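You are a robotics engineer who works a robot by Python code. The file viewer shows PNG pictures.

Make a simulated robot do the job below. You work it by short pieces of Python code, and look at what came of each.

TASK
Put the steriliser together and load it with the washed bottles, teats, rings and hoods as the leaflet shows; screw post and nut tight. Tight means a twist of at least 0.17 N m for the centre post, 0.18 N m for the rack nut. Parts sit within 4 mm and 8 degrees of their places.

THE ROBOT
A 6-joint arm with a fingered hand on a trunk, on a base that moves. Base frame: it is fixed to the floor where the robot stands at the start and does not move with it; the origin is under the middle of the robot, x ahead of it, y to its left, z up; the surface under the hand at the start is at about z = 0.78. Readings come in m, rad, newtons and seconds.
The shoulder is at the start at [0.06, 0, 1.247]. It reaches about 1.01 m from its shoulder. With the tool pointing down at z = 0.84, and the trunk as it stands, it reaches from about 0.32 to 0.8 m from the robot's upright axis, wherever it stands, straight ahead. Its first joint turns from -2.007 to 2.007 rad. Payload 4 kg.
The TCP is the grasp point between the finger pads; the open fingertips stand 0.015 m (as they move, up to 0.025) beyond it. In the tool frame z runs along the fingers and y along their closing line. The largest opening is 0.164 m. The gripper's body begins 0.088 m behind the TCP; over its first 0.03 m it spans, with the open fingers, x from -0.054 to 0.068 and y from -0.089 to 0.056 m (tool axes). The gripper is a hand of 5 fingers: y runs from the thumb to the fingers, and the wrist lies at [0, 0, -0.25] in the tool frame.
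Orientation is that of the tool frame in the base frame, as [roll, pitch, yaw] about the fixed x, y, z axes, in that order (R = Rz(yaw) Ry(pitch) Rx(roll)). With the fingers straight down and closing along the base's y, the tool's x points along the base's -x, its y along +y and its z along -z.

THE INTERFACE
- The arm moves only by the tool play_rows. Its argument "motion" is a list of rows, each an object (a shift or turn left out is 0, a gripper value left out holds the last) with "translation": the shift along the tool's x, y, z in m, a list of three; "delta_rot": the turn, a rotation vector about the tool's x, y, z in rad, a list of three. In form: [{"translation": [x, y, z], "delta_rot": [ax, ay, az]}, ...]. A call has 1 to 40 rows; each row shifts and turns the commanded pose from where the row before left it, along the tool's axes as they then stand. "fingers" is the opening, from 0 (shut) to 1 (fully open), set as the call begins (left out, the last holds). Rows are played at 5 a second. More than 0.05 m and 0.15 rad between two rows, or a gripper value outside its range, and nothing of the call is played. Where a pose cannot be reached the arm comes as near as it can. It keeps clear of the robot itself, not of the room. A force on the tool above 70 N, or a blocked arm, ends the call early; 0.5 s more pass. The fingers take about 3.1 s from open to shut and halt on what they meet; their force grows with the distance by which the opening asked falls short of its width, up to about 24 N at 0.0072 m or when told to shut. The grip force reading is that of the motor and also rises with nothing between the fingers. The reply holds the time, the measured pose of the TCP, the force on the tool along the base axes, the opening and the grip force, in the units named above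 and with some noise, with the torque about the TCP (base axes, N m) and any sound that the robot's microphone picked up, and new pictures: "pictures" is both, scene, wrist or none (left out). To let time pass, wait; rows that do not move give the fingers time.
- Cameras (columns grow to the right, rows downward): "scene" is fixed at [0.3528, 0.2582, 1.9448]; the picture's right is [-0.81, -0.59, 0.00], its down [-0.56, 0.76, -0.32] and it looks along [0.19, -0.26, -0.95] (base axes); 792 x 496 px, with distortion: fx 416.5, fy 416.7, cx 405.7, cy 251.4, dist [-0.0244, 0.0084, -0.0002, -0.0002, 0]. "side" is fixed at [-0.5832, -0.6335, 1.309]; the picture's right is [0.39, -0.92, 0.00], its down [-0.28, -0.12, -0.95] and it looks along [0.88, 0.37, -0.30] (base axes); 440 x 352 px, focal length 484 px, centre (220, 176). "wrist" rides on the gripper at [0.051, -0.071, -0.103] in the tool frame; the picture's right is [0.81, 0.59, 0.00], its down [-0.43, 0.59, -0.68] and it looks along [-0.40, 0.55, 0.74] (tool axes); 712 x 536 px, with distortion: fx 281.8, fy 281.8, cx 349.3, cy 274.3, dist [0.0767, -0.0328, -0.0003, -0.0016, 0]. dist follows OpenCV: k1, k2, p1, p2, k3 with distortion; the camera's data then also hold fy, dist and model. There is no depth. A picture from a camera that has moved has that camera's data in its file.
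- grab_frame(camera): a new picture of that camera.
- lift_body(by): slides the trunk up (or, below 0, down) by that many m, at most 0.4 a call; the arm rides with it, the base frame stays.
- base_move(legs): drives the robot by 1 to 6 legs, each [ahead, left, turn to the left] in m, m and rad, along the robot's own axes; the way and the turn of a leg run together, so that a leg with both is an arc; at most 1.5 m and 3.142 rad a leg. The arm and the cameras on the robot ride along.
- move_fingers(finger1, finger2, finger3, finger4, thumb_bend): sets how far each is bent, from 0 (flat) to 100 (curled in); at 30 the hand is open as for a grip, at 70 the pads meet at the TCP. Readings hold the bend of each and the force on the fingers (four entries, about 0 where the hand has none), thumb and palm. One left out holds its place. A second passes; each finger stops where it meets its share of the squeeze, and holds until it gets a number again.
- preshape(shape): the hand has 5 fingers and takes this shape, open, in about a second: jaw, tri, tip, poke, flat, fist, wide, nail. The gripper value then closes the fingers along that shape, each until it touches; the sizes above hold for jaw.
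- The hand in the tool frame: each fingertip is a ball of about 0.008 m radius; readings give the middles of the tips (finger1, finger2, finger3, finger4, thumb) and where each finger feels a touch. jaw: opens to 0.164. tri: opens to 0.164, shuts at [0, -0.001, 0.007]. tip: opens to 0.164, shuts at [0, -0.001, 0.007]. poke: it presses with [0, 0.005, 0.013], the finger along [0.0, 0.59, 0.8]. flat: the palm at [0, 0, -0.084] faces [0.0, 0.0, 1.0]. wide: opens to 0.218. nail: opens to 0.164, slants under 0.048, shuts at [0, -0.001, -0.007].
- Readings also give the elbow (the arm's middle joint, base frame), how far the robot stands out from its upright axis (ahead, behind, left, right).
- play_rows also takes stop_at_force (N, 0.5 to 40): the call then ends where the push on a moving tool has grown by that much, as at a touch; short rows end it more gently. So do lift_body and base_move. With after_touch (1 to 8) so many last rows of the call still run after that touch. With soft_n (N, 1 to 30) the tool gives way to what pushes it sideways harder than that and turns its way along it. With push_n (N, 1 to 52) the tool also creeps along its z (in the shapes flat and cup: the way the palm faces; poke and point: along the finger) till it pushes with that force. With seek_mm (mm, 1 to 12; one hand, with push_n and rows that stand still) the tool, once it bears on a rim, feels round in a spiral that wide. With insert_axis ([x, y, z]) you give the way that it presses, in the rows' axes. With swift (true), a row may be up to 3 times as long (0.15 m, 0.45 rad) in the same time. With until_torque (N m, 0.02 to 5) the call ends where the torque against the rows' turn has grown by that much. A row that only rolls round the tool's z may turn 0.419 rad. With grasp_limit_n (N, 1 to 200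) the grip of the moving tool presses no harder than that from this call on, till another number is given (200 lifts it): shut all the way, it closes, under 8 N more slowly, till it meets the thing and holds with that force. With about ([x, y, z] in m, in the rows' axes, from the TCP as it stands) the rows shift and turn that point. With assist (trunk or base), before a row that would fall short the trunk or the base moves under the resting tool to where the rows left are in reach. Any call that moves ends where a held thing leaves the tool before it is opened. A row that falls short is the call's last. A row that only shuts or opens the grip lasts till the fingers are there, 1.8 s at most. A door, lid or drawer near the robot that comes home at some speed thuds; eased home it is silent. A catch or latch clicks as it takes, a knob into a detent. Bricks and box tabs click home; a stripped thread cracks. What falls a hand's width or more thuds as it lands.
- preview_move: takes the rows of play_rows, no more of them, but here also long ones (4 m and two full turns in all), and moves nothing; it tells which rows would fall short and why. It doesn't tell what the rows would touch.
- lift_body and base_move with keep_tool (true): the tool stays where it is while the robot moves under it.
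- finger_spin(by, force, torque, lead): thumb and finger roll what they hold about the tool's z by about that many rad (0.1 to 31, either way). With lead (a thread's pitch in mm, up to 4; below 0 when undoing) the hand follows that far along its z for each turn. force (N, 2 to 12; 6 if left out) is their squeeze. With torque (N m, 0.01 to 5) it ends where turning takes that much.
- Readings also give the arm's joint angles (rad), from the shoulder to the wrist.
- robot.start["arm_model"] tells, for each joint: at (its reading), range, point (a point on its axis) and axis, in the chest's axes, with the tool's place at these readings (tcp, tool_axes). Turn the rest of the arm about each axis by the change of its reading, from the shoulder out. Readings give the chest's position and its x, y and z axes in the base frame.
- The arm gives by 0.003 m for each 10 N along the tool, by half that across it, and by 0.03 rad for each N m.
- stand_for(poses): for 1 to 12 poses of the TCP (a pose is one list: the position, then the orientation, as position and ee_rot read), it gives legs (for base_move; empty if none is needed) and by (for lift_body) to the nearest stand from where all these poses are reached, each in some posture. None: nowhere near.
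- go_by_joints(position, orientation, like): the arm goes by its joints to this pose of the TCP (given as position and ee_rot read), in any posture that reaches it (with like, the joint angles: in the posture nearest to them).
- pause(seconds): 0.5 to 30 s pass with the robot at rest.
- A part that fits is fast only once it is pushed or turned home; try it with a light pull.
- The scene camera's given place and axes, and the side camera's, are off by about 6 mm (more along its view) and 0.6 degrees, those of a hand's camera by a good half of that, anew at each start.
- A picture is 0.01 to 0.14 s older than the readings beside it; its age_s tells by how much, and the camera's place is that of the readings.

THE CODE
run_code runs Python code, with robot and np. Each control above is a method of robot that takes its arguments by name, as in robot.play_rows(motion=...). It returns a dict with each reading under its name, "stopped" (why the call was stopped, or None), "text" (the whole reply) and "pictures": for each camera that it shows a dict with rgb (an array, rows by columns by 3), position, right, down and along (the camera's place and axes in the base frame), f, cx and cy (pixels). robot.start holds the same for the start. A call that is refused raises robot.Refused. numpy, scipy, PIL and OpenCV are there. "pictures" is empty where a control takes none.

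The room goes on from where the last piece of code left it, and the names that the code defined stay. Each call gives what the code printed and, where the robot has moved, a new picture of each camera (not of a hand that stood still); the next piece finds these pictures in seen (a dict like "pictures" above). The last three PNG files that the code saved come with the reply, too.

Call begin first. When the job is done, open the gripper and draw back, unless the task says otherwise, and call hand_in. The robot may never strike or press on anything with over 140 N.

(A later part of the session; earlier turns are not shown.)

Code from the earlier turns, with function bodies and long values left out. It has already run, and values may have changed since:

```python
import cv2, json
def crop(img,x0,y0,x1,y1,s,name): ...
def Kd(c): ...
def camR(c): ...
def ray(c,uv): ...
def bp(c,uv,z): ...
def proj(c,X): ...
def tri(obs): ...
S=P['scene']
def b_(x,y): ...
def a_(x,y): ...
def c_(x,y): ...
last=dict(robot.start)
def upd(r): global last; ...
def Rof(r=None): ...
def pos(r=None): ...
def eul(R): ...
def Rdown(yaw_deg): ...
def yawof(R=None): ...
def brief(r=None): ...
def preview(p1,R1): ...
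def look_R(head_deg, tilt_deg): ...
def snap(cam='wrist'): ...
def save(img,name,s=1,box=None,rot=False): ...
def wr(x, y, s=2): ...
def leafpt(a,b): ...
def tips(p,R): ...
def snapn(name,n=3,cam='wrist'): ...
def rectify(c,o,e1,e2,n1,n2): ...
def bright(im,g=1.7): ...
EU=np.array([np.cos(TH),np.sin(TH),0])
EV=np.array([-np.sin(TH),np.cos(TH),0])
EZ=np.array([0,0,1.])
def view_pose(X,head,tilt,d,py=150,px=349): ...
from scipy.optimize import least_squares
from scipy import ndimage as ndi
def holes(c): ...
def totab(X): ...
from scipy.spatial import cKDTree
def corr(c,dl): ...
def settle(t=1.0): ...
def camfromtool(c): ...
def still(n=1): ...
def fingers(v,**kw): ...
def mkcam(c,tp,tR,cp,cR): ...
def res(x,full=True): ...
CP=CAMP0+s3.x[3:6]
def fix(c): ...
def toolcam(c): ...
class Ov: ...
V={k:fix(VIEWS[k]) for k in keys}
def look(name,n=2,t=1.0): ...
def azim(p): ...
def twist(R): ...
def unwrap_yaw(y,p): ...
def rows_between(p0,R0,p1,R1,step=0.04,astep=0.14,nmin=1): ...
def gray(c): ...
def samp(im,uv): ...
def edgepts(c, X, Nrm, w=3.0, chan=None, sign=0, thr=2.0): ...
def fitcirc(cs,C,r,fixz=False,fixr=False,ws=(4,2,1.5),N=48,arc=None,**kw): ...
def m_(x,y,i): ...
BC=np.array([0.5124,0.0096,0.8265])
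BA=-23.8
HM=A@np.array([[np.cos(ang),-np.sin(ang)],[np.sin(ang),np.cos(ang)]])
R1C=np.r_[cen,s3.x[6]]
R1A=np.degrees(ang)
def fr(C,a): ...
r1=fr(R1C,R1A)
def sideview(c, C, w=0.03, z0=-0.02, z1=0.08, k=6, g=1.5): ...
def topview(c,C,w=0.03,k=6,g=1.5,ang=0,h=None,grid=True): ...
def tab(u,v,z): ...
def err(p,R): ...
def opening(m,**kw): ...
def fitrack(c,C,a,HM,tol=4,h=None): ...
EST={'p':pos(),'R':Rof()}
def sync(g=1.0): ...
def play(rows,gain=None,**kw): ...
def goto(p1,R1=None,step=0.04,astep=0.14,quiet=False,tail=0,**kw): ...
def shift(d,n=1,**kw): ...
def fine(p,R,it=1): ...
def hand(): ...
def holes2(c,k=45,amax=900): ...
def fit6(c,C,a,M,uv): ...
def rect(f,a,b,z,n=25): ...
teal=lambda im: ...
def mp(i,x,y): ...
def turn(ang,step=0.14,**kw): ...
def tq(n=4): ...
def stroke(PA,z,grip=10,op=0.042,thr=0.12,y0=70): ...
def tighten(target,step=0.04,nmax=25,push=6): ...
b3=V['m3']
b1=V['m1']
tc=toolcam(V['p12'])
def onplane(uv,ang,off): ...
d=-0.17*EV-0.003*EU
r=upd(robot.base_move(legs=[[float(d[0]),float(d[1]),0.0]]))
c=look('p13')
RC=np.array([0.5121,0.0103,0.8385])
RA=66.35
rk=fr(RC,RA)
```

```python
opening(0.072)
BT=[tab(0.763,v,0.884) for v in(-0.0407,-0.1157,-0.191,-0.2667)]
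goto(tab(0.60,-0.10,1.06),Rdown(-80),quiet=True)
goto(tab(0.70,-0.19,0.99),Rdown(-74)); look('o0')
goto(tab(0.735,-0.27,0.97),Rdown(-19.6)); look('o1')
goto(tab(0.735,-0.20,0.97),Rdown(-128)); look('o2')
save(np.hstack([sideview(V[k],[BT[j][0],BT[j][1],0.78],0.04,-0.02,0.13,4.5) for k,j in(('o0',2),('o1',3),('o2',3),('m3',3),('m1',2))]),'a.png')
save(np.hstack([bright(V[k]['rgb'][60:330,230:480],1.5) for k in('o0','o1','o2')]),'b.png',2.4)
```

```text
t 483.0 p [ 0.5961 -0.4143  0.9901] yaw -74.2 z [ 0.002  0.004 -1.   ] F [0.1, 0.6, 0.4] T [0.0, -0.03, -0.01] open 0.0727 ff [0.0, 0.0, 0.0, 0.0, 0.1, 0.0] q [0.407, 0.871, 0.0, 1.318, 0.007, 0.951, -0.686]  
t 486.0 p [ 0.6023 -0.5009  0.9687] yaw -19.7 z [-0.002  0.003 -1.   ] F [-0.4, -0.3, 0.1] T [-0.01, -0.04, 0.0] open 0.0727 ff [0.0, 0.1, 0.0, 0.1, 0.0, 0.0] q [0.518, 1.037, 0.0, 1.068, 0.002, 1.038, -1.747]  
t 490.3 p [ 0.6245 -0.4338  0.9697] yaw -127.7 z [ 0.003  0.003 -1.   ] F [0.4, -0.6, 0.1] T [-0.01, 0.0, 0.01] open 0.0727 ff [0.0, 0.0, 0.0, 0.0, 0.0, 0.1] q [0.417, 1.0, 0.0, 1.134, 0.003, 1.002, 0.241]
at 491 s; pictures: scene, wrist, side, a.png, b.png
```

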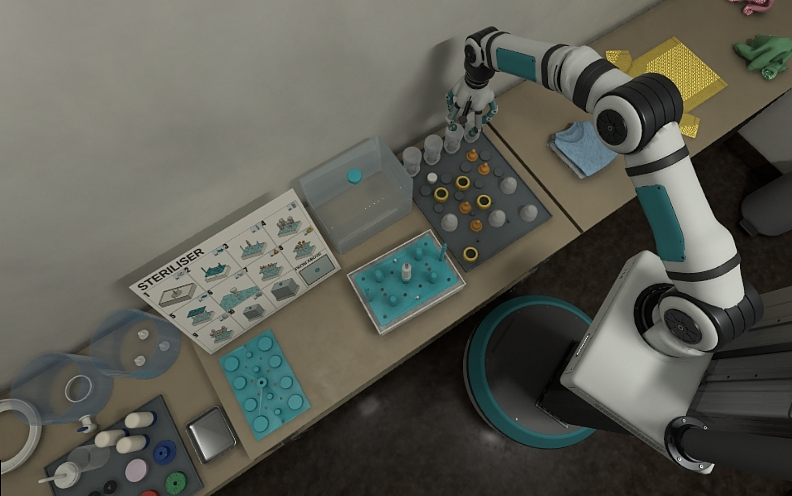

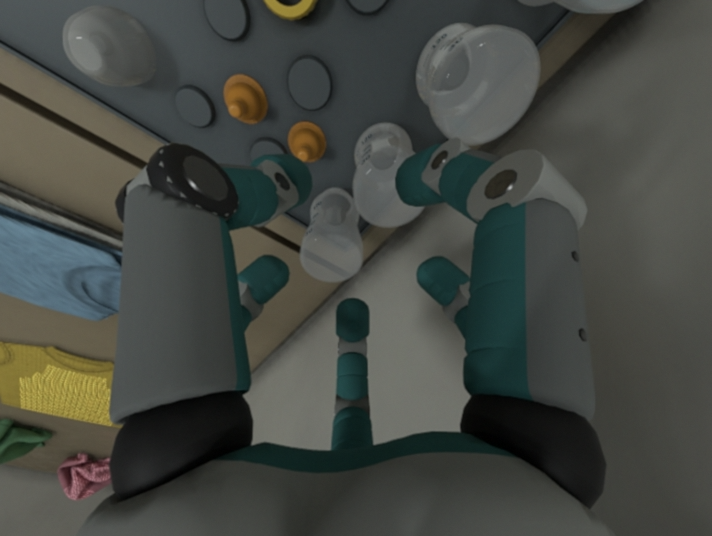

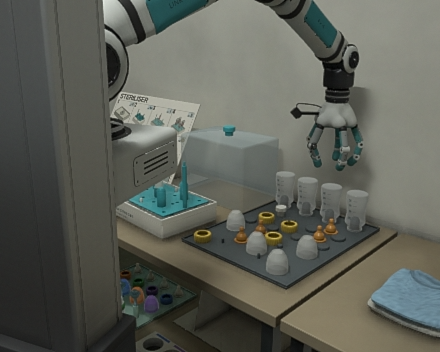

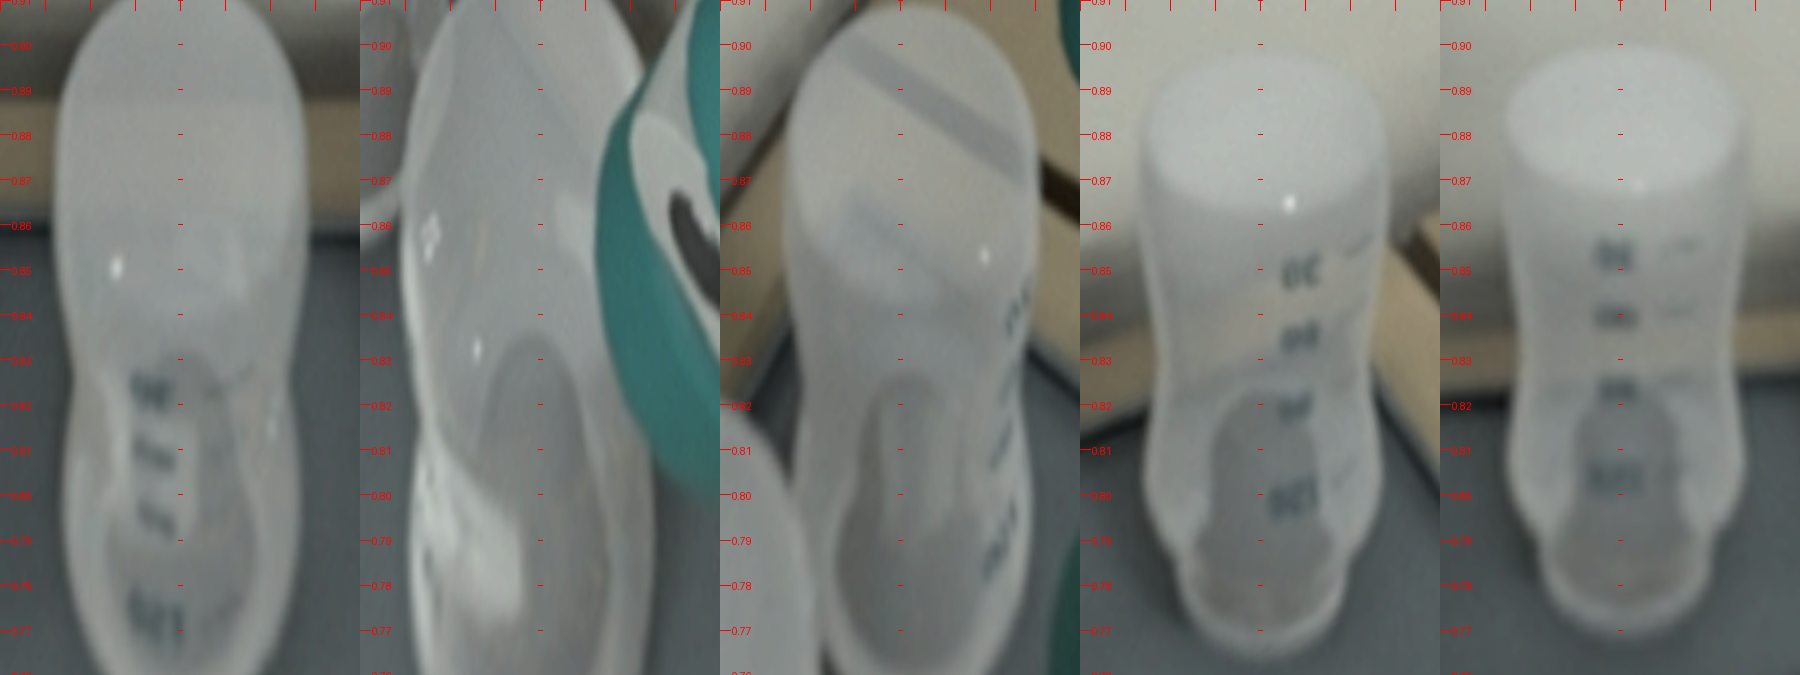

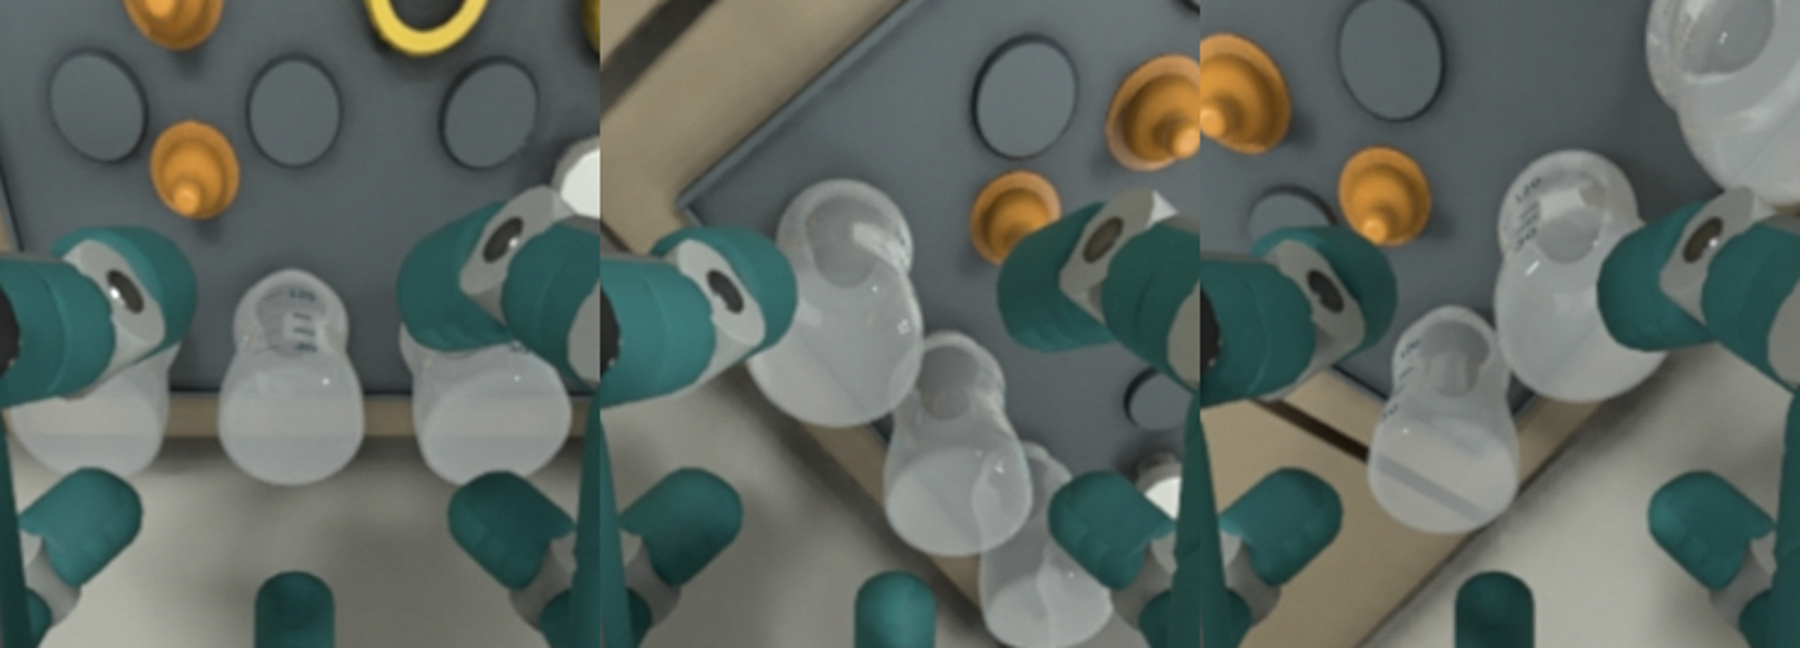

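```python
BT=[tab(0.760,v,0.878) for v in(-0.0407,-0.1157,-0.191,-0.2667)]
def silh(c,xy,prof,N=90):
    # silhouette points of an upright solid of revolution; prof=[(z,r)...]
    prof=np.array(prof); zs=np.concatenate([np.linspace(prof[i,0],prof[i+1,0],6,endpoint=False) for i in range(len(prof)-1)]+[prof[-1:,0]])
    rs=np.concatenate([np.linspace(prof[i,1],prof[i+1,1],6,endpoint=False) for i in range(len(prof)-1)]+[prof[-1:,1]])
    t=np.linspace(0,2*np.pi,N,endpoint=False); D=np.c_[np.cos(t),np.sin(t),0*t]
    O=(rs[:,None,None]*D[None]+zs[:,None,None]*EZ); X=O+np.r_[xy[:2],0]
    uv=proj(c,X.reshape(-1,3)).reshape(len(zs),N,2); k=6; o=uv.reshape(-1,2).min(0)-3
    sz=((uv.reshape(-1,2).max(0)+3-o)*k).astype(int); m=np.zeros((sz[1],sz[0]),np.uint8)
    for i in range(len(zs)-1): cv2.fillConvexPoly(m,cv2.convexHull(np.round((np.r_[uv[i],uv[i+1]]-o)*k).astype(np.int32)),1)
    ct=max(cv2.findContours(m,cv2.RETR_EXTERNAL,cv2.CHAIN_APPROX_NONE)[0],key=len)[:,0].astype(float)
    cs=ndi.gaussian_filter1d(ct,5,axis=0,mode='wrap'); tg=np.roll(cs,-3,0)-np.roll(cs,3,0); tg/=np.linalg.norm(tg,axis=1,keepdims=True)
    n=np.c_[tg[:,1],-tg[:,0]]
    if ((cs-cs.mean(0))*n).sum()<0: n=-n
    idx=np.linspace(0,len(ct),80,endpoint=False).astype(int); p=cs[idx]/k+o; n=n[idx]
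    j=cKDTree(uv.reshape(-1,2)).query(p)[1]
    return O.reshape(-1,3)[j],n,p
def fitrev(cs,xy,prof,ws=(5,3,2),chan=None,sign=0,thr=1.5,fitz=False,zmin=-9):
    x=np.r_[xy[:2],0.0]
    for w in ws:
        E=[]
        for c in cs:
            O,n,p=silh(c,x,[(z+x[2],r) for z,r in prof]); im=c.get('rgbf',c['rgb'].astype(np.float32))
            ch=im.mean(2) if chan is None else chan(im); s=np.arange(-w-1,w+1.01,0.25)
            pts=p[:,None]+s[None,:,None]*n[:,None]; pr=samp(ch,pts)
            g=ndi.gaussian_filter1d(pr,2.5,axis=1,order=1)*4; g=abs(g) if sign==0 else g*sign
            j=np.argmax(g[:,4:-4],1)+4; ok=(g[np.arange(len(j)),j]>thr)&(j>4)&(j<len(s)-5)&(O[:,2]>zmin)
            if 'mask' in c: ok&=samp(c['mask'].astype(float),pts).max(1)<0.5
            e=p+n*s[j][:,None]; off=((p-proj(c,O+np.r_[x[:2],0]))*n).sum(1)
            O=O-EZ*x[2]; E.append((O[ok],n[ok],e[ok],off[ok]))
        def f(y):
            y=np.r_[y,0][:3]
            return np.concatenate([((proj(c,O+y)-e)*n).sum(1)+off for c,(O,n,e,off) in zip(cs,E) if len(O)])
        s_=least_squares(f,x[:3 if fitz else 2],loss='cauchy',f_scale=0.5,x_scale=0.001); x[:len(s_.x)]=s_.x
    return x,round(float(np.median(abs(s_.fun))),2),len(s_.fun)
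BPROF=[(0.784,0.0183),(0.795,0.0183),(0.803,0.0258),(0.81,0.0258),(0.83,0.0232),(0.845,0.0245),(0.862,0.0268),(0.877,0.0268),(0.881,0.024)]
for j in range(4):
    ks=[['m1','m3','o0'],['m1','m3','o0','o2'],['m1','m3','o0','o1','o2'],['m1','m3','o1','o2']][j]
    x,e,n=fitrev([V[k] for k in ks],BT[j],BPROF); print(j,x,totab(x),e,n); BT[j]=np.r_[x[:2],0.881]
ims=[]
for k,box in(('o0',(230,130,480,300)),('o1',(260,110,430,360)),('o2',(280,10,560,300))):
    o=Ov(V[k],box,3.2,1.5)
    for j in range(4):
        for q in o.px(silh(V[k],BT[j],BPROF)[2]): o.d.rectangle([q[0]-.7,q[1]-.7,q[0]+.7,q[1]+.7],fill='red')
    o.save(k+'.png')
```

```text
0 [ 0.7102 -0.295   0.    ] [ 0.768  -0.0396  0.    ] 0.45 143
1 [ 0.6831 -0.3662  0.    ] [ 0.7663 -0.1158  0.    ] 0.44 199
2 [ 0.6546 -0.4361  0.    ] [ 0.7629 -0.1913  0.    ] 0.71 282
3 [ 0.6271 -0.5066  0.    ] [ 0.7607 -0.2668  0.    ] 0.68 208
at 491 s; pictures: o0.png, o1.png, o2.png
```

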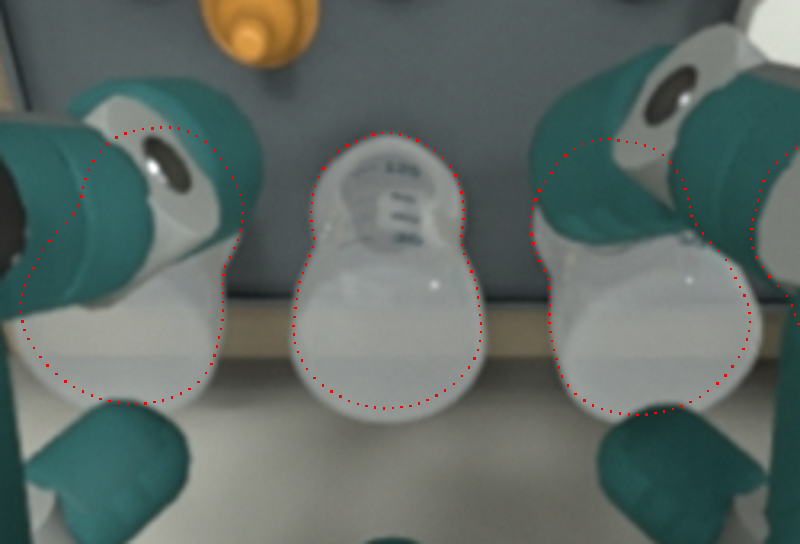

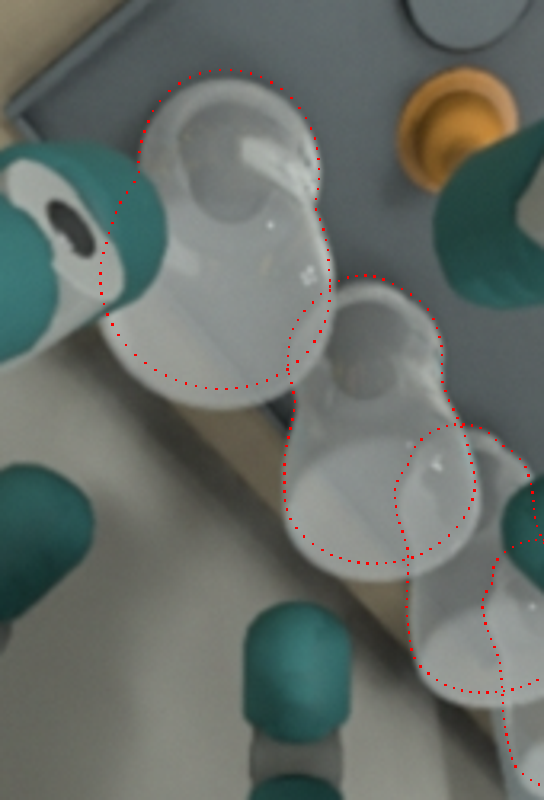

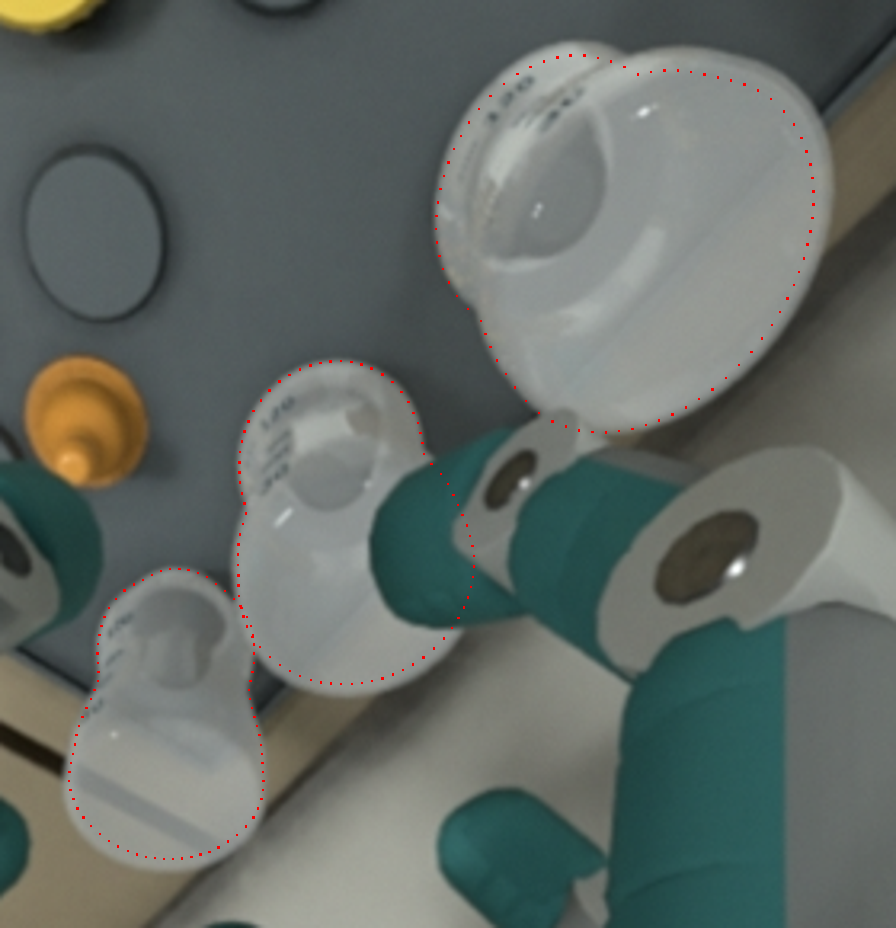

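```python
best=None
for zt,rt in[(0.884,0.027),(0.886,0.027),(0.884,0.0277),(0.886,0.0277),(0.888,0.027)]:
    pr=[(0.784,0.0183),(0.795,0.0183),(0.804,0.0256),(0.811,0.0256),(0.832,0.0232),(0.847,0.0245),(0.865,rt),(zt-0.003,rt),(zt,rt-0.003)]
    x,e,n=fitrev([V[k] for k in['m1','m3','o0','o1','o2']],BT[2],pr); print(zt,rt,x,e,n)
    if best is None or e<best[0]: best=(e,pr)
BPROF=best[1]
for j in range(4):
    ks=[['m1','m3','o0'],['m1','m3','o0','o2'],['m1','m3','o0','o1','o2'],['m1','m3','o1','o2']][j]
    x,e,n=fitrev([V[k] for k in ks],BT[j],BPROF); print(j,x,totab(x),e,n); BT[j]=np.r_[x[:2],0.885]
RBT=Rdown(-91.6)
opening(0.070)
p=np.r_[BT[3][:2],0.925]
goto(p+EZ*0.04,RBT,quiet=True); goto(p,RBT,step=0.02); print(fine(p,RBT)); c=look('o3',2,0)
x,e,n=fitrev([c],BT[3],BPROF); print(x,e,n,(x-pos())*1000)
def showrev(c,xy,prof,box,k,name='a.png',dz=0,g=1.5):
    o=Ov(c,box,k,g)
    for q in o.px(silh(c,xy,[(z+dz,r) for z,r in prof])[2]): o.d.rectangle([q[0]-.7,q[1]-.7,q[0]+.7,q[1]+.7],fill='red')
    o.save(name)
showrev(c,x,BPROF,(260,110,450,310),3.5)
```

```text
0.884 0.027 [ 0.6549 -0.4364  0.    ] 0.53 356
0.886 0.027 [ 0.6546 -0.436   0.    ] 0.52 376
0.884 0.0277 [ 0.6548 -0.4361  0.    ] 0.5 359
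0.886 0.0277 [ 0.6546 -0.4359  0.    ] 0.52 376
0.888 0.027 [ 0.6543 -0.4359  0.    ] 0.52 371
0 [ 0.7106 -0.2949  0.    ] [ 0.7684 -0.0394  0.    ] 0.5 178
1 [ 0.6825 -0.3654  0.    ] [ 0.7655 -0.1153  0.    ] 0.47 263
2 [ 0.6548 -0.4361  0.    ] [ 0.7632 -0.1911  0.    ] 0.5 359
3 [ 0.627  -0.5067  0.    ] [ 0.7607 -0.267   0.    ] 0.66 274
t 494.8 p [ 0.6268 -0.508   0.9246] yaw -91.8 z [ 0.003 -0.003 -1.   ] F [0.5, -0.3, -0.7] T [-0.04, 0.01, 0.02] open 0.0694 ff [0.0, 0.1, 0.0, 0.1, 0.1, 0.0] q [0.508, 1.192, 0.0, 0.888, 0.0, 1.054, -0.476]  
(array([-0.8,  0. , -1. ]), array([0.18, 0.2 , 0.22]))
[ 0.6289 -0.5077  0.    ] 0.43 74 [   1.1007   -1.0372 -926.    ]
at 497 s; pictures: scene, wrist, side, a.png
```

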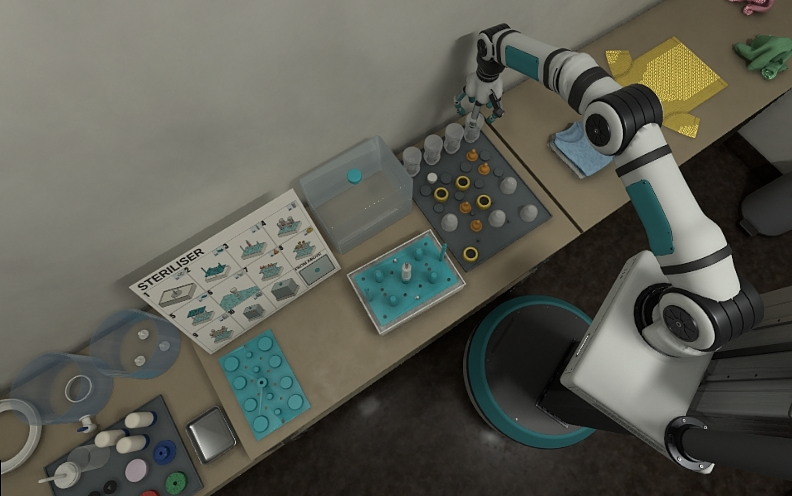

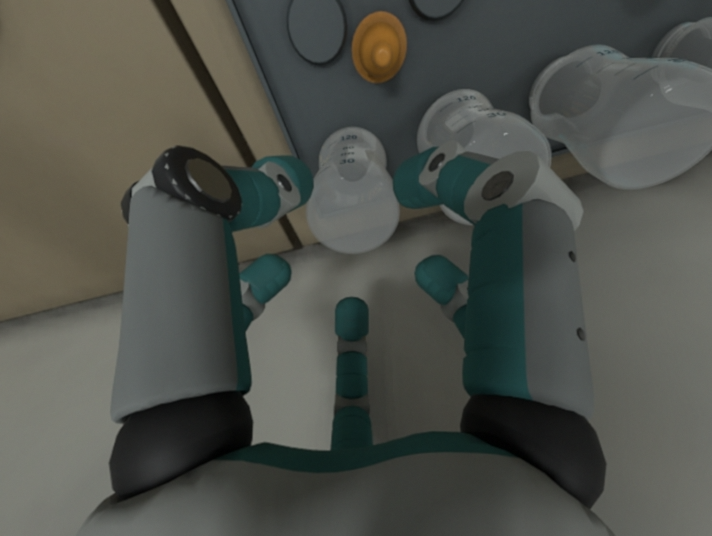

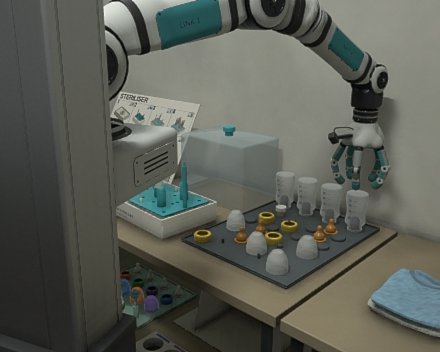

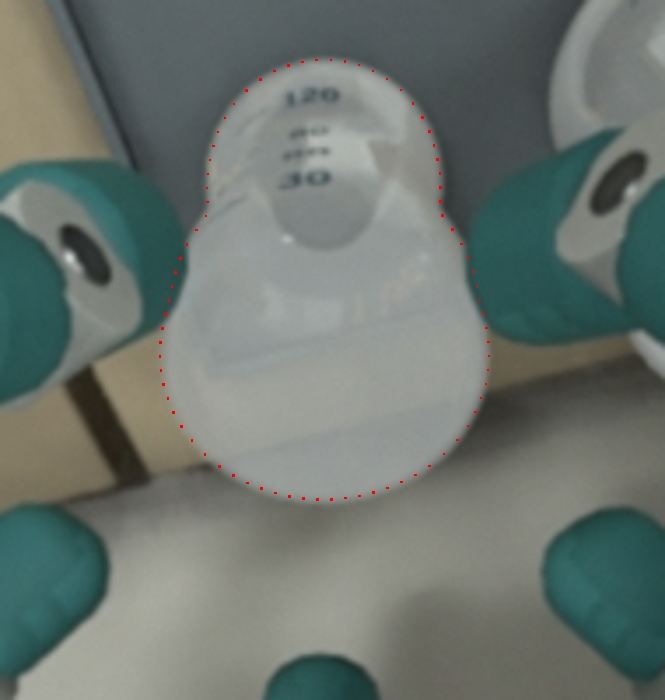

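```python
p=np.r_[0.5*(x[:2]+BT[3][:2]),0.876]
goto(p,RBT,step=0.01,stop_at_force=3)
assert not last['stopped']
fingers(0.0,grasp_limit_n=3); settle(); hand()
fingers(0.0,grasp_limit_n=7); settle(); hand(); c0=look('o4',2,0)
shift([0,0,0.06],10,stop_at_force=4); settle(); hand(); brief()
c=look('o5',2,0); dz=pos()[2]-0.876
pr=[(z+dz,r) for z,r in BPROF]
x,e,n=fitrev([c],pos(),pr,fitz=True); print(x,e,n,(x-pos())*1000)
showrev(c,pos(),pr,(260,130,450,370),3.5)
```

```text
t 498.9 p [ 0.6277 -0.5084  0.8778] yaw -91.8 z [ 0.002 -0.001 -1.   ] F [0.8, -0.6, 0.4] T [0.0, 0.03, 0.0] open 0.0694 ff [0.0, 0.0, 0.0, 0.1, 0.0, 0.1] q [0.508, 1.29, 0.0, 0.831, 0.0, 1.018, -0.476]  
open 0.0457 grip 3.0 ff [2.4, 3.5, 2.8, 3.0, 3.7, 0.0] r [33.  33.1 31.5 31.5 31.3] z [5.8 6.8 7.2 7.8 6.6] F [-0.14, -0.26, 0.09] T [0.02, 0.0, -0.01]
open 0.0454 grip 6.5 ff [6.1, 6.4, 6.4, 6.1, 7.3, 0.0] r [32.3 33.5 30.6 30.3 30. ] z [5.4 5.7 6.5 7.5 7.4] F [-0.06, -0.02, 0.05] T [0.0, -0.01, 0.01]
open 0.0454 grip 6.9 ff [6.3, 6.7, 6.1, 5.7, 7.1, 0.0] r [32.3 32.  32.2 30.3 30. ] z [5.4 6.5 7.5 7.5 7.4] F [-0.01, 0.19, -0.29] T [0.02, 0.02, 0.01]
t 506.9 p [ 0.6272 -0.5076  0.9372] yaw -91.7 z [ 0.001 -0.001 -1.   ] F [0.2, -0.3, 0.0] T [0.02, 0.02, 0.01] open 0.0454 ff [6.3, 6.7, 6.1, 5.7, 7.1, 0.0] q [0.508, 1.176, 0.0, 0.888, 0.0, 1.073, -0.476]  
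[ 0.6284 -0.507   0.0013] 0.27 65 [   1.2442    0.6012 -935.8732]
at 507 s; pictures: scene, wrist, side, a.png
```

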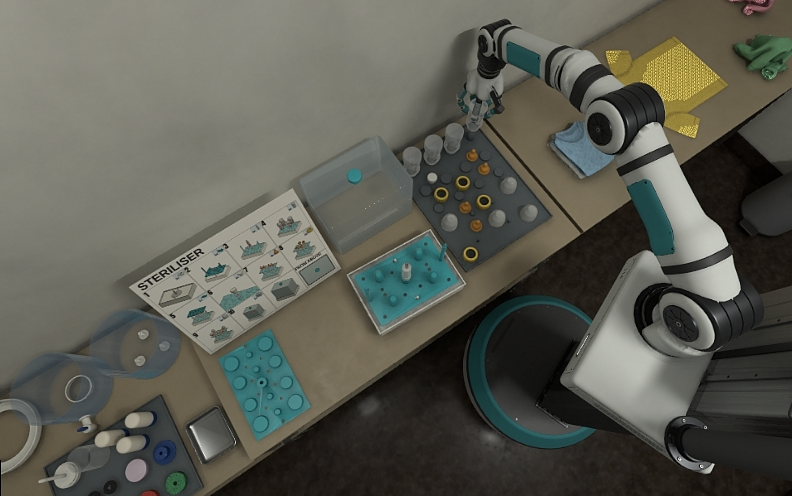

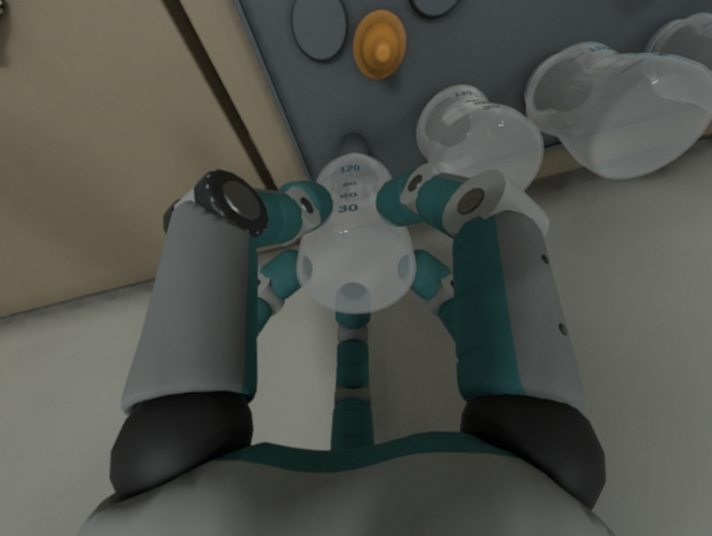

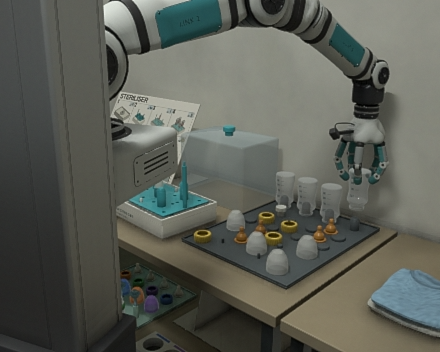

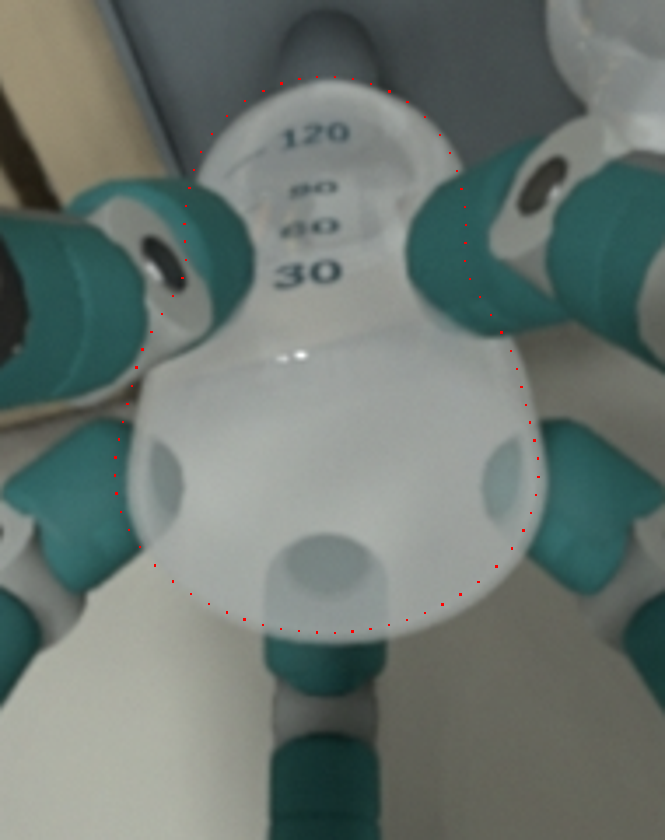

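```python
def inhand(c,prof,zg):
    # prof in world heights when the TCP was at zg
    pr=[(z+c['tp'][2]-zg,r) for z,r in prof]; x,e,n=fitrev([c],c['tp'],pr,fitz=False)
    return c['tR'].T@np.r_[x[:2]-c['tp'][:2],0],e,n
PEGYAW={(1,1):-47.65,(1,-1):-71.65,(-1,1):-107.65,(-1,-1):-83.65}
def bottle_over(sx,sy,zg):
    global TGT,RT
    RT=Rdown(PEGYAW[(sx,sy)]); peg=rk(sx*0.0614,sy*0.0377,0)
    goto(np.r_[EST['p'][:2]-0.03*EU[:2],1.11],step=0.035,quiet=True)
    goto(np.r_[peg[:2],1.11],RT,step=0.035,quiet=True)
    goto(np.r_[peg[:2],1.01],RT,step=0.02,quiet=True); print(fine(np.r_[peg[:2],1.01],RT))
    c=look('o6',2,0); off,e,n=inhand(c,BPROF,zg); print('in hand',(off*1000).round(1),e,n)
    C,a,n,e=fitrack(c,RC,RA,HM,h=holes2(c,31,400)); print('rack',C,a,n,e)
    assert n>=4 and np.linalg.norm(C-RC)<0.004
    peg=fr(C,a)(sx*0.0614,sy*0.0377,0); d=peg-(c['tp']+c['tR']@off); d[2]=0; print('d',d*1000)
    TGT=EST['p']+d
    o=Ov(c,(200,20,520,340),2.5); o.circ(peg+EZ*0.05,0.0068); o.circ(peg,0.0115); o.save('a.png')
bottle_over(1,-1,0.877)
```

```text
(array([-0.3,  0.5, -0.1]), array([ 0.12,  0.2 , -0.11]))
in hand [0.5 1.8 0. ] 0.45 48
rack [0.5129 0.0099 0.8385] 66.35813834697645 9 0.07
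d [-1.0579 -0.9261  0.    ]
at 516 s; pictures: scene, wrist, side, a.png
```

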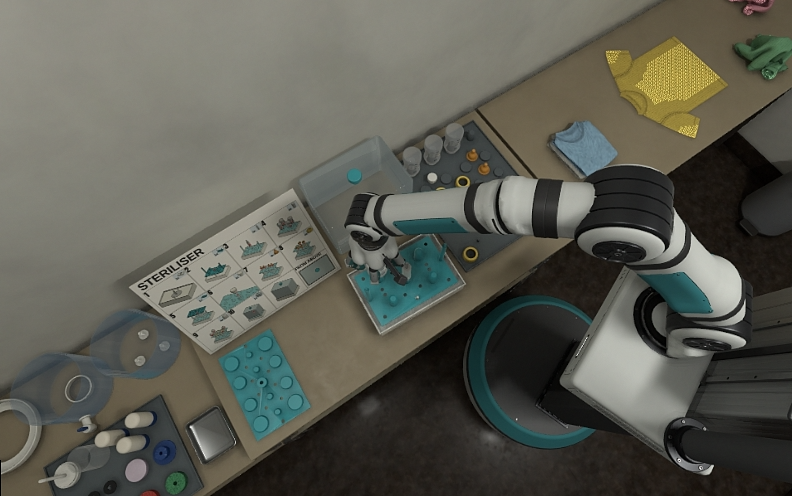

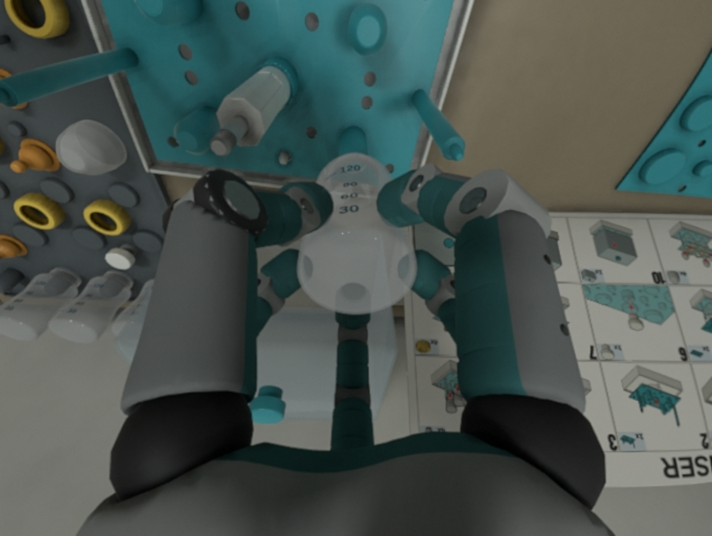

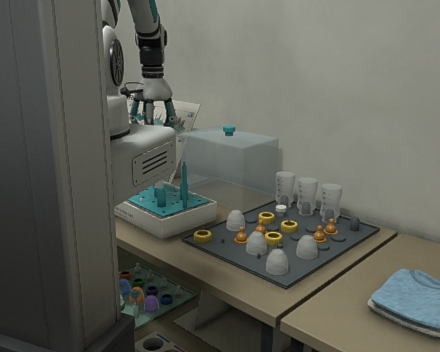

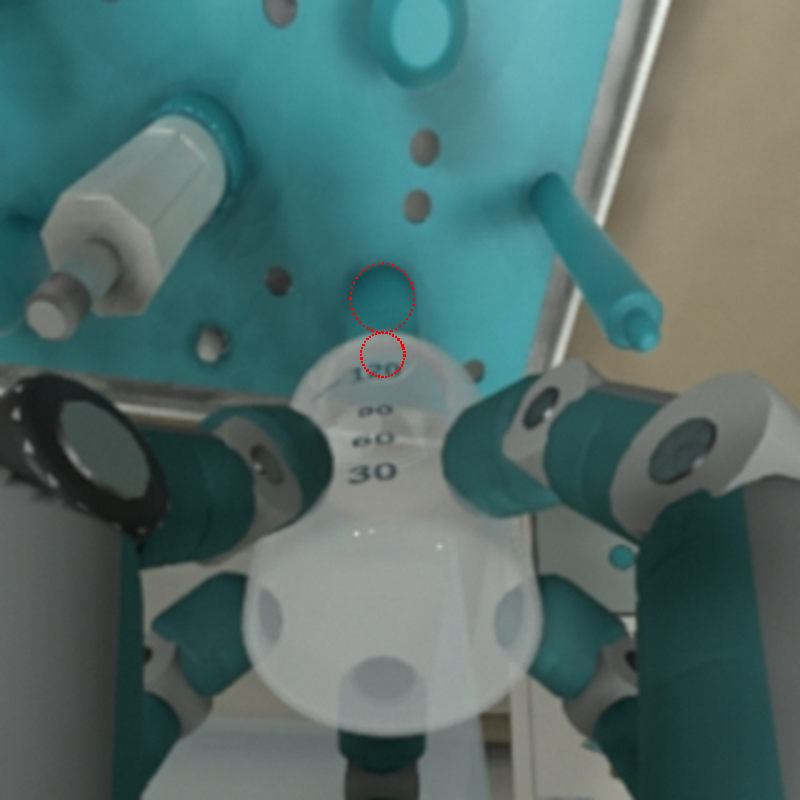

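```python
goto(np.r_[TGT[:2],0.995],RT,step=0.01,quiet=True)
goto(np.r_[TGT[:2],0.945],RT,step=0.005,stop_at_force=2.5)
if not last['stopped']:
    goto(np.r_[TGT[:2],0.922],RT,step=0.0015,stop_at_force=2.5)
settle(); hand(); c=look('o7',2,0)
```

```text
t 518.9 p [0.5682 0.0505 0.9461] yaw -71.5 z [ 0.003 -0.002 -1.   ] F [-0.1, 0.2, 0.0] T [-0.01, -0.04, 0.0] open 0.0459 ff [6.1, 7.7, 6.4, 6.8, 6.8, 0.0] q [-0.353, 0.84, 0.0, 1.511, -0.003, 0.785, 0.031]  
t 521.8 p [0.569  0.0509 0.9308] yaw -71.5 z [ 0.003 -0.002 -1.   ] F [-0.2, 0.0, 1.1] T [0.04, 0.01, 0.0] open 0.0463 ff [5.9, 7.1, 6.2, 6.9, 6.6, 0.1] q [-0.353, 0.867, 0.0, 1.504, -0.003, 0.764, 0.033] STOP: stopped in row 12: the force on the tool changed by as much as was asked; the commanded pose now lies on the row's line, as far along as the tool got
open 0.0457 grip 7.0 ff [6.4, 7.0, 6.2, 6.5, 5.9, 0.1] r [31.4 33.5 31.7 30.3 30.2] z [5.6 5.9 5.8 7.1 6.4] F [0.09, 0.14, 0.81] T [0.02, 0.0, 0.0]
at 523 s; pictures: scene, wrist, side
```

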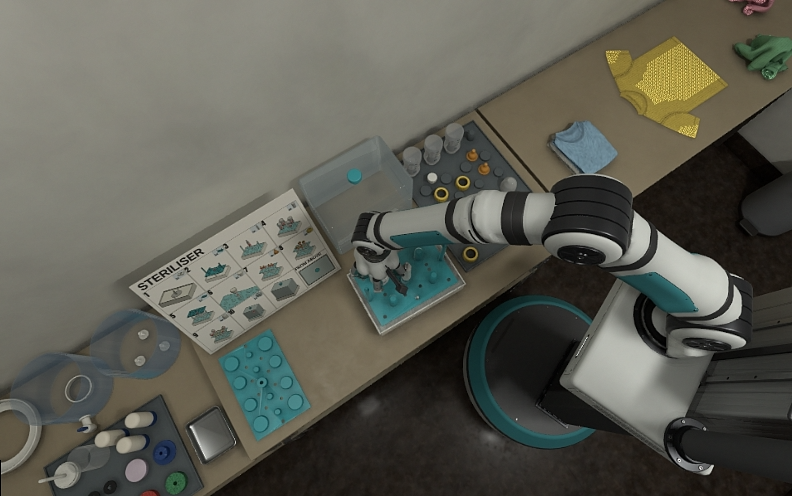

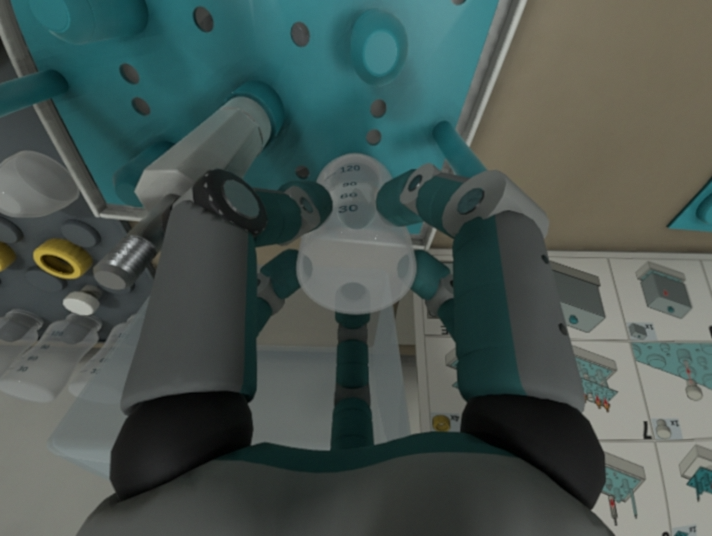

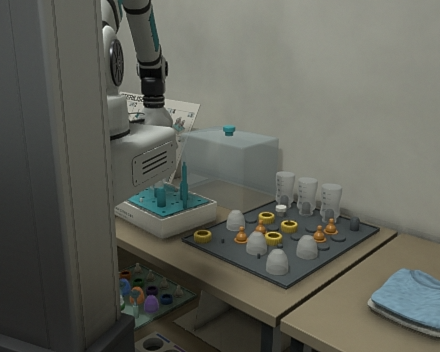

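```python
def bottle_release(sx,sy):
    opening(0.062); settle(0.5); hand()
    goto(np.r_[EST['p'][:2],0.965],RT,step=0.005,stop_at_force=3,quiet=True)
    goto(np.r_[EST['p'][:2],1.03],RT,step=0.02,quiet=True)
    c=look('o8',2); C,a,n,e=fitrack(c,RC,RA,HM,h=holes2(c,31,400)); peg=fr(C,a)(sx*0.0614,sy*0.0377,0)
    pr=[(z+C[2]-0.784,r) for z,r in BPROF]
    x,e2,n2=fitrev([c],peg,pr,fitz=False); print('rack',C,a,n,e,'bottle off peg',((x-peg)[:2]*1000).round(1),e2,n2)
    showrev(c,peg,pr,(250,80,460,290),3.2,'a.png')
def bottle_hover(j):
    global PG
    goto(np.r_[EST['p'][:2],1.05],quiet=True); opening(0.068)
    goto(tab(0.62,-0.10,1.05),RBT,quiet=True)
    p=np.r_[BT[j][:2],0.925]
    goto(np.r_[BT[j][:2],1.03],RBT,quiet=True); goto(p,RBT,step=0.02,quiet=True); print(fine(p,RBT)); c=look('o3',2,0)
    x,e,n=fitrev([c],BT[j],BPROF); print('bottle',x,e,n,((x-BT[j])[:2]*1000).round(1))
    showrev(c,x,BPROF,(260,110,450,310),3,'b.png')
    PG=np.r_[0.5*(x[:2]+BT[j][:2]),0.876]
    return e<0.7 and n>45 and np.linalg.norm((x-BT[j])[:2])<0.004
bottle_release(1,-1); print(bottle_hover(2))
```

```text
open 0.0599 grip 0.1 ff [0.0, 0.0, 0.0, 0.1, 0.1, 0.0] r [38.9 39.2 39.3 38.9 39.4] z [7.2 7.6 6.7 7.6 7.6] F [-0.05, -0.19, -0.11] T [0.0, -0.01, 0.0]
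rack [0.5125 0.0103 0.8385] 66.37058245578156 8 0.05 bottle off peg [-0.9 -0.6] 0.24 71
(array([ 0.2, -0.6,  0.1]), array([-0.12, -0.15, -0.12]))
bottle [ 0.6555 -0.4365  0.    ] 0.71 73 [ 0.6 -0.4]
False
at 538 s; pictures: scene, wrist, side, a.png, b.png
```

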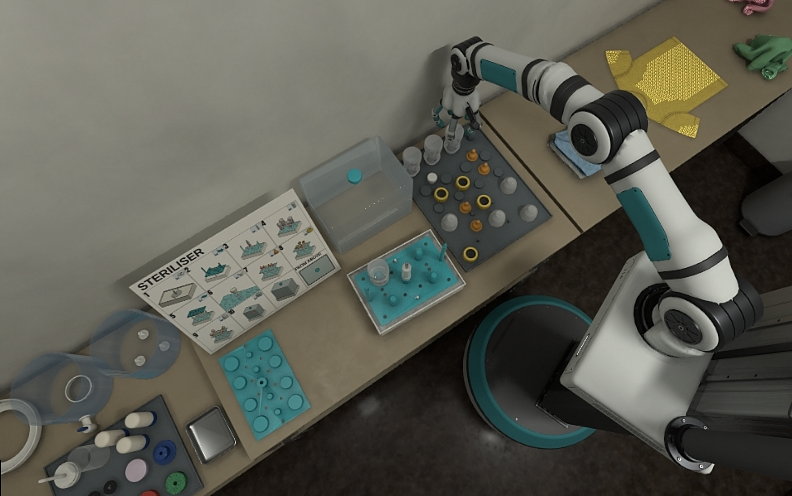

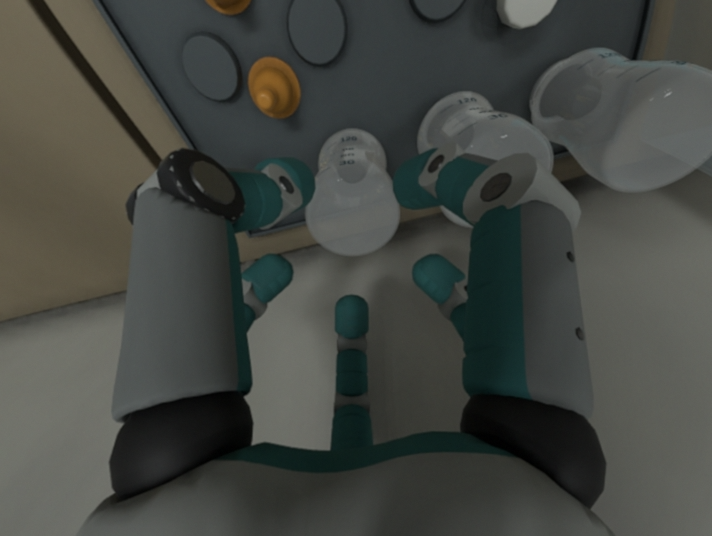

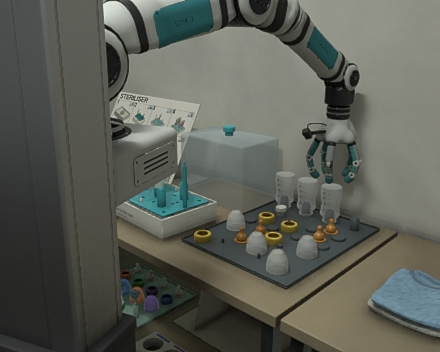

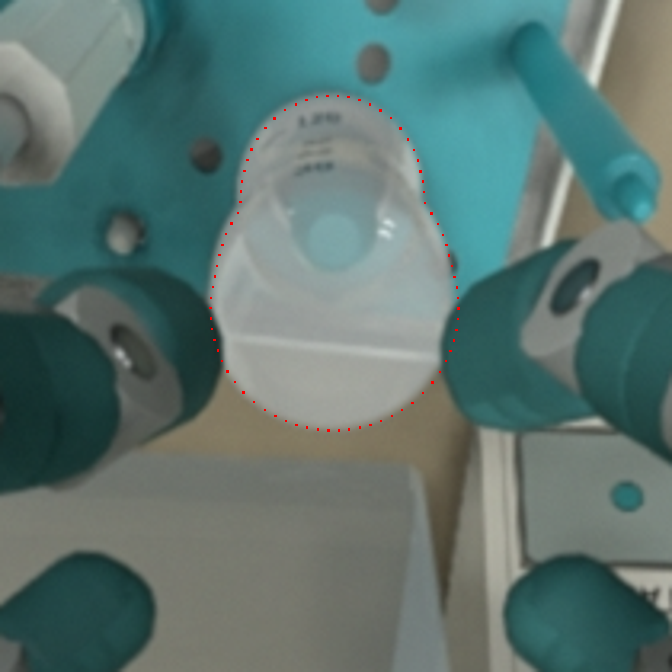

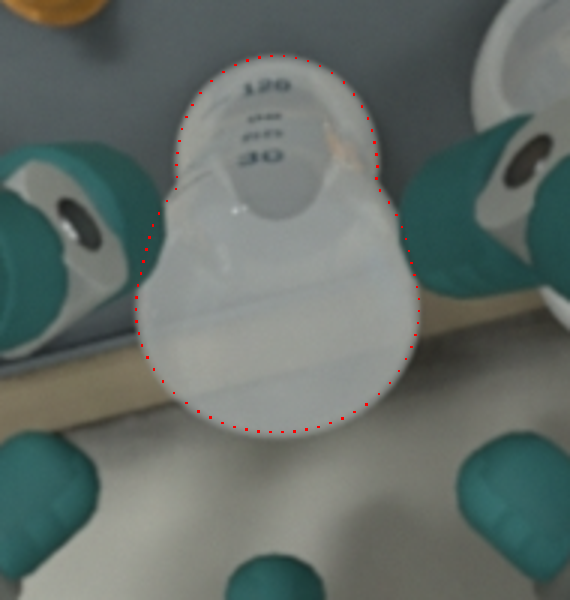

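```python
def bottle_pick():
    goto(PG,RBT,step=0.01,stop_at_force=3,quiet=True); assert not last['stopped']
    fingers(0.0,grasp_limit_n=3); settle(); fingers(0.0,grasp_limit_n=7); settle(); hand(); zg=pos()[2]
    assert 0.042<last['opening']<0.05
    shift([0,0,0.06],10,stop_at_force=4); assert not last['stopped']
    return zg
def bottle_down(zg):
    goto(np.r_[TGT[:2],0.995],RT,step=0.01,quiet=True)
    goto(np.r_[TGT[:2],0.945],RT,step=0.005,stop_at_force=2.5,quiet=True); assert not last['stopped']
    goto(np.r_[TGT[:2],0.922],RT,step=0.0015,stop_at_force=2.5,quiet=True)
    settle(); hand(); print('seat error mm',(pos()[2]-(zg+0.0542))*1000)
    assert abs(pos()[2]-(zg+0.0542))<0.003
zg=bottle_pick(); bottle_over(-1,-1,zg); bottle_down(zg); bottle_release(-1,-1); print(bottle_hover(1))
```

```text
open 0.0445 grip 7.1 ff [6.0, 7.8, 6.3, 7.2, 8.5, 0.1] r [31.6 32.8 30.9 30.5 30. ] z [5.2 7.1 7.2 7.3 6.4] F [0.14, 0.06, 0.14] T [0.02, 0.0, 0.01]
(array([-0.4, -0.4,  0.1]), array([-0.19,  0.19, -0.25]))
in hand [-0.2  1.4  0. ] 0.77 47
rack [0.512  0.0093 0.8393] 66.43520875064758 10 0.13
d [-1.8224 -1.3609  0.    ]
t 561.7 p [ 0.5201 -0.0631  0.9283] yaw -83.7 z [-0.    -0.003 -1.   ] F [0.0, -1.0, 1.0] T [0.03, 0.01, -0.01] open 0.0446 ff [6.4, 8.2, 6.4, 7.3, 8.3, 0.0] q [-0.182, 0.721, 0.0, 1.801, -0.003, 0.62, 0.075] STOP: stopped in row 13: the force on the tool changed by as much as was asked; the commanded pose now lies on the row's line, as far along as the tool got
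open 0.0446 grip 7.1 ff [6.7, 7.2, 6.5, 7.0, 8.1, 0.0] r [31.6 30.9 30.9 30.5 29.6] z [5.2 7.1 7.2 7.3 6.5] F [0.04, 0.14, 0.31] T [0.0, -0.04, 0.02]
seat error mm -1.9000000000000128
open 0.0615 grip 0.1 ff [0.1, 0.0, 0.0, 0.0, 0.0, 0.1] r [39.1 38.9 39.9 38.3 39. ] z [5.2 6.  7.2 6.2 6.5] F [-0.28, 0.32, -0.1] T [0.0, 0.0, 0.01]
rack [0.5112 0.0094 0.8399] 66.50344601329816 9 0.14 bottle off peg [-0.6 -0.8] 0.25 76
(array([ 1.3, -0. , -0.2]), array([ 0.12,  0.03, -0.12]))
bottle [ 0.6821 -0.3656  0.    ] 0.52 70 [-0.3 -0.2]
True
at 577 s; pictures: scene, wrist, side, a.png, b.png
```

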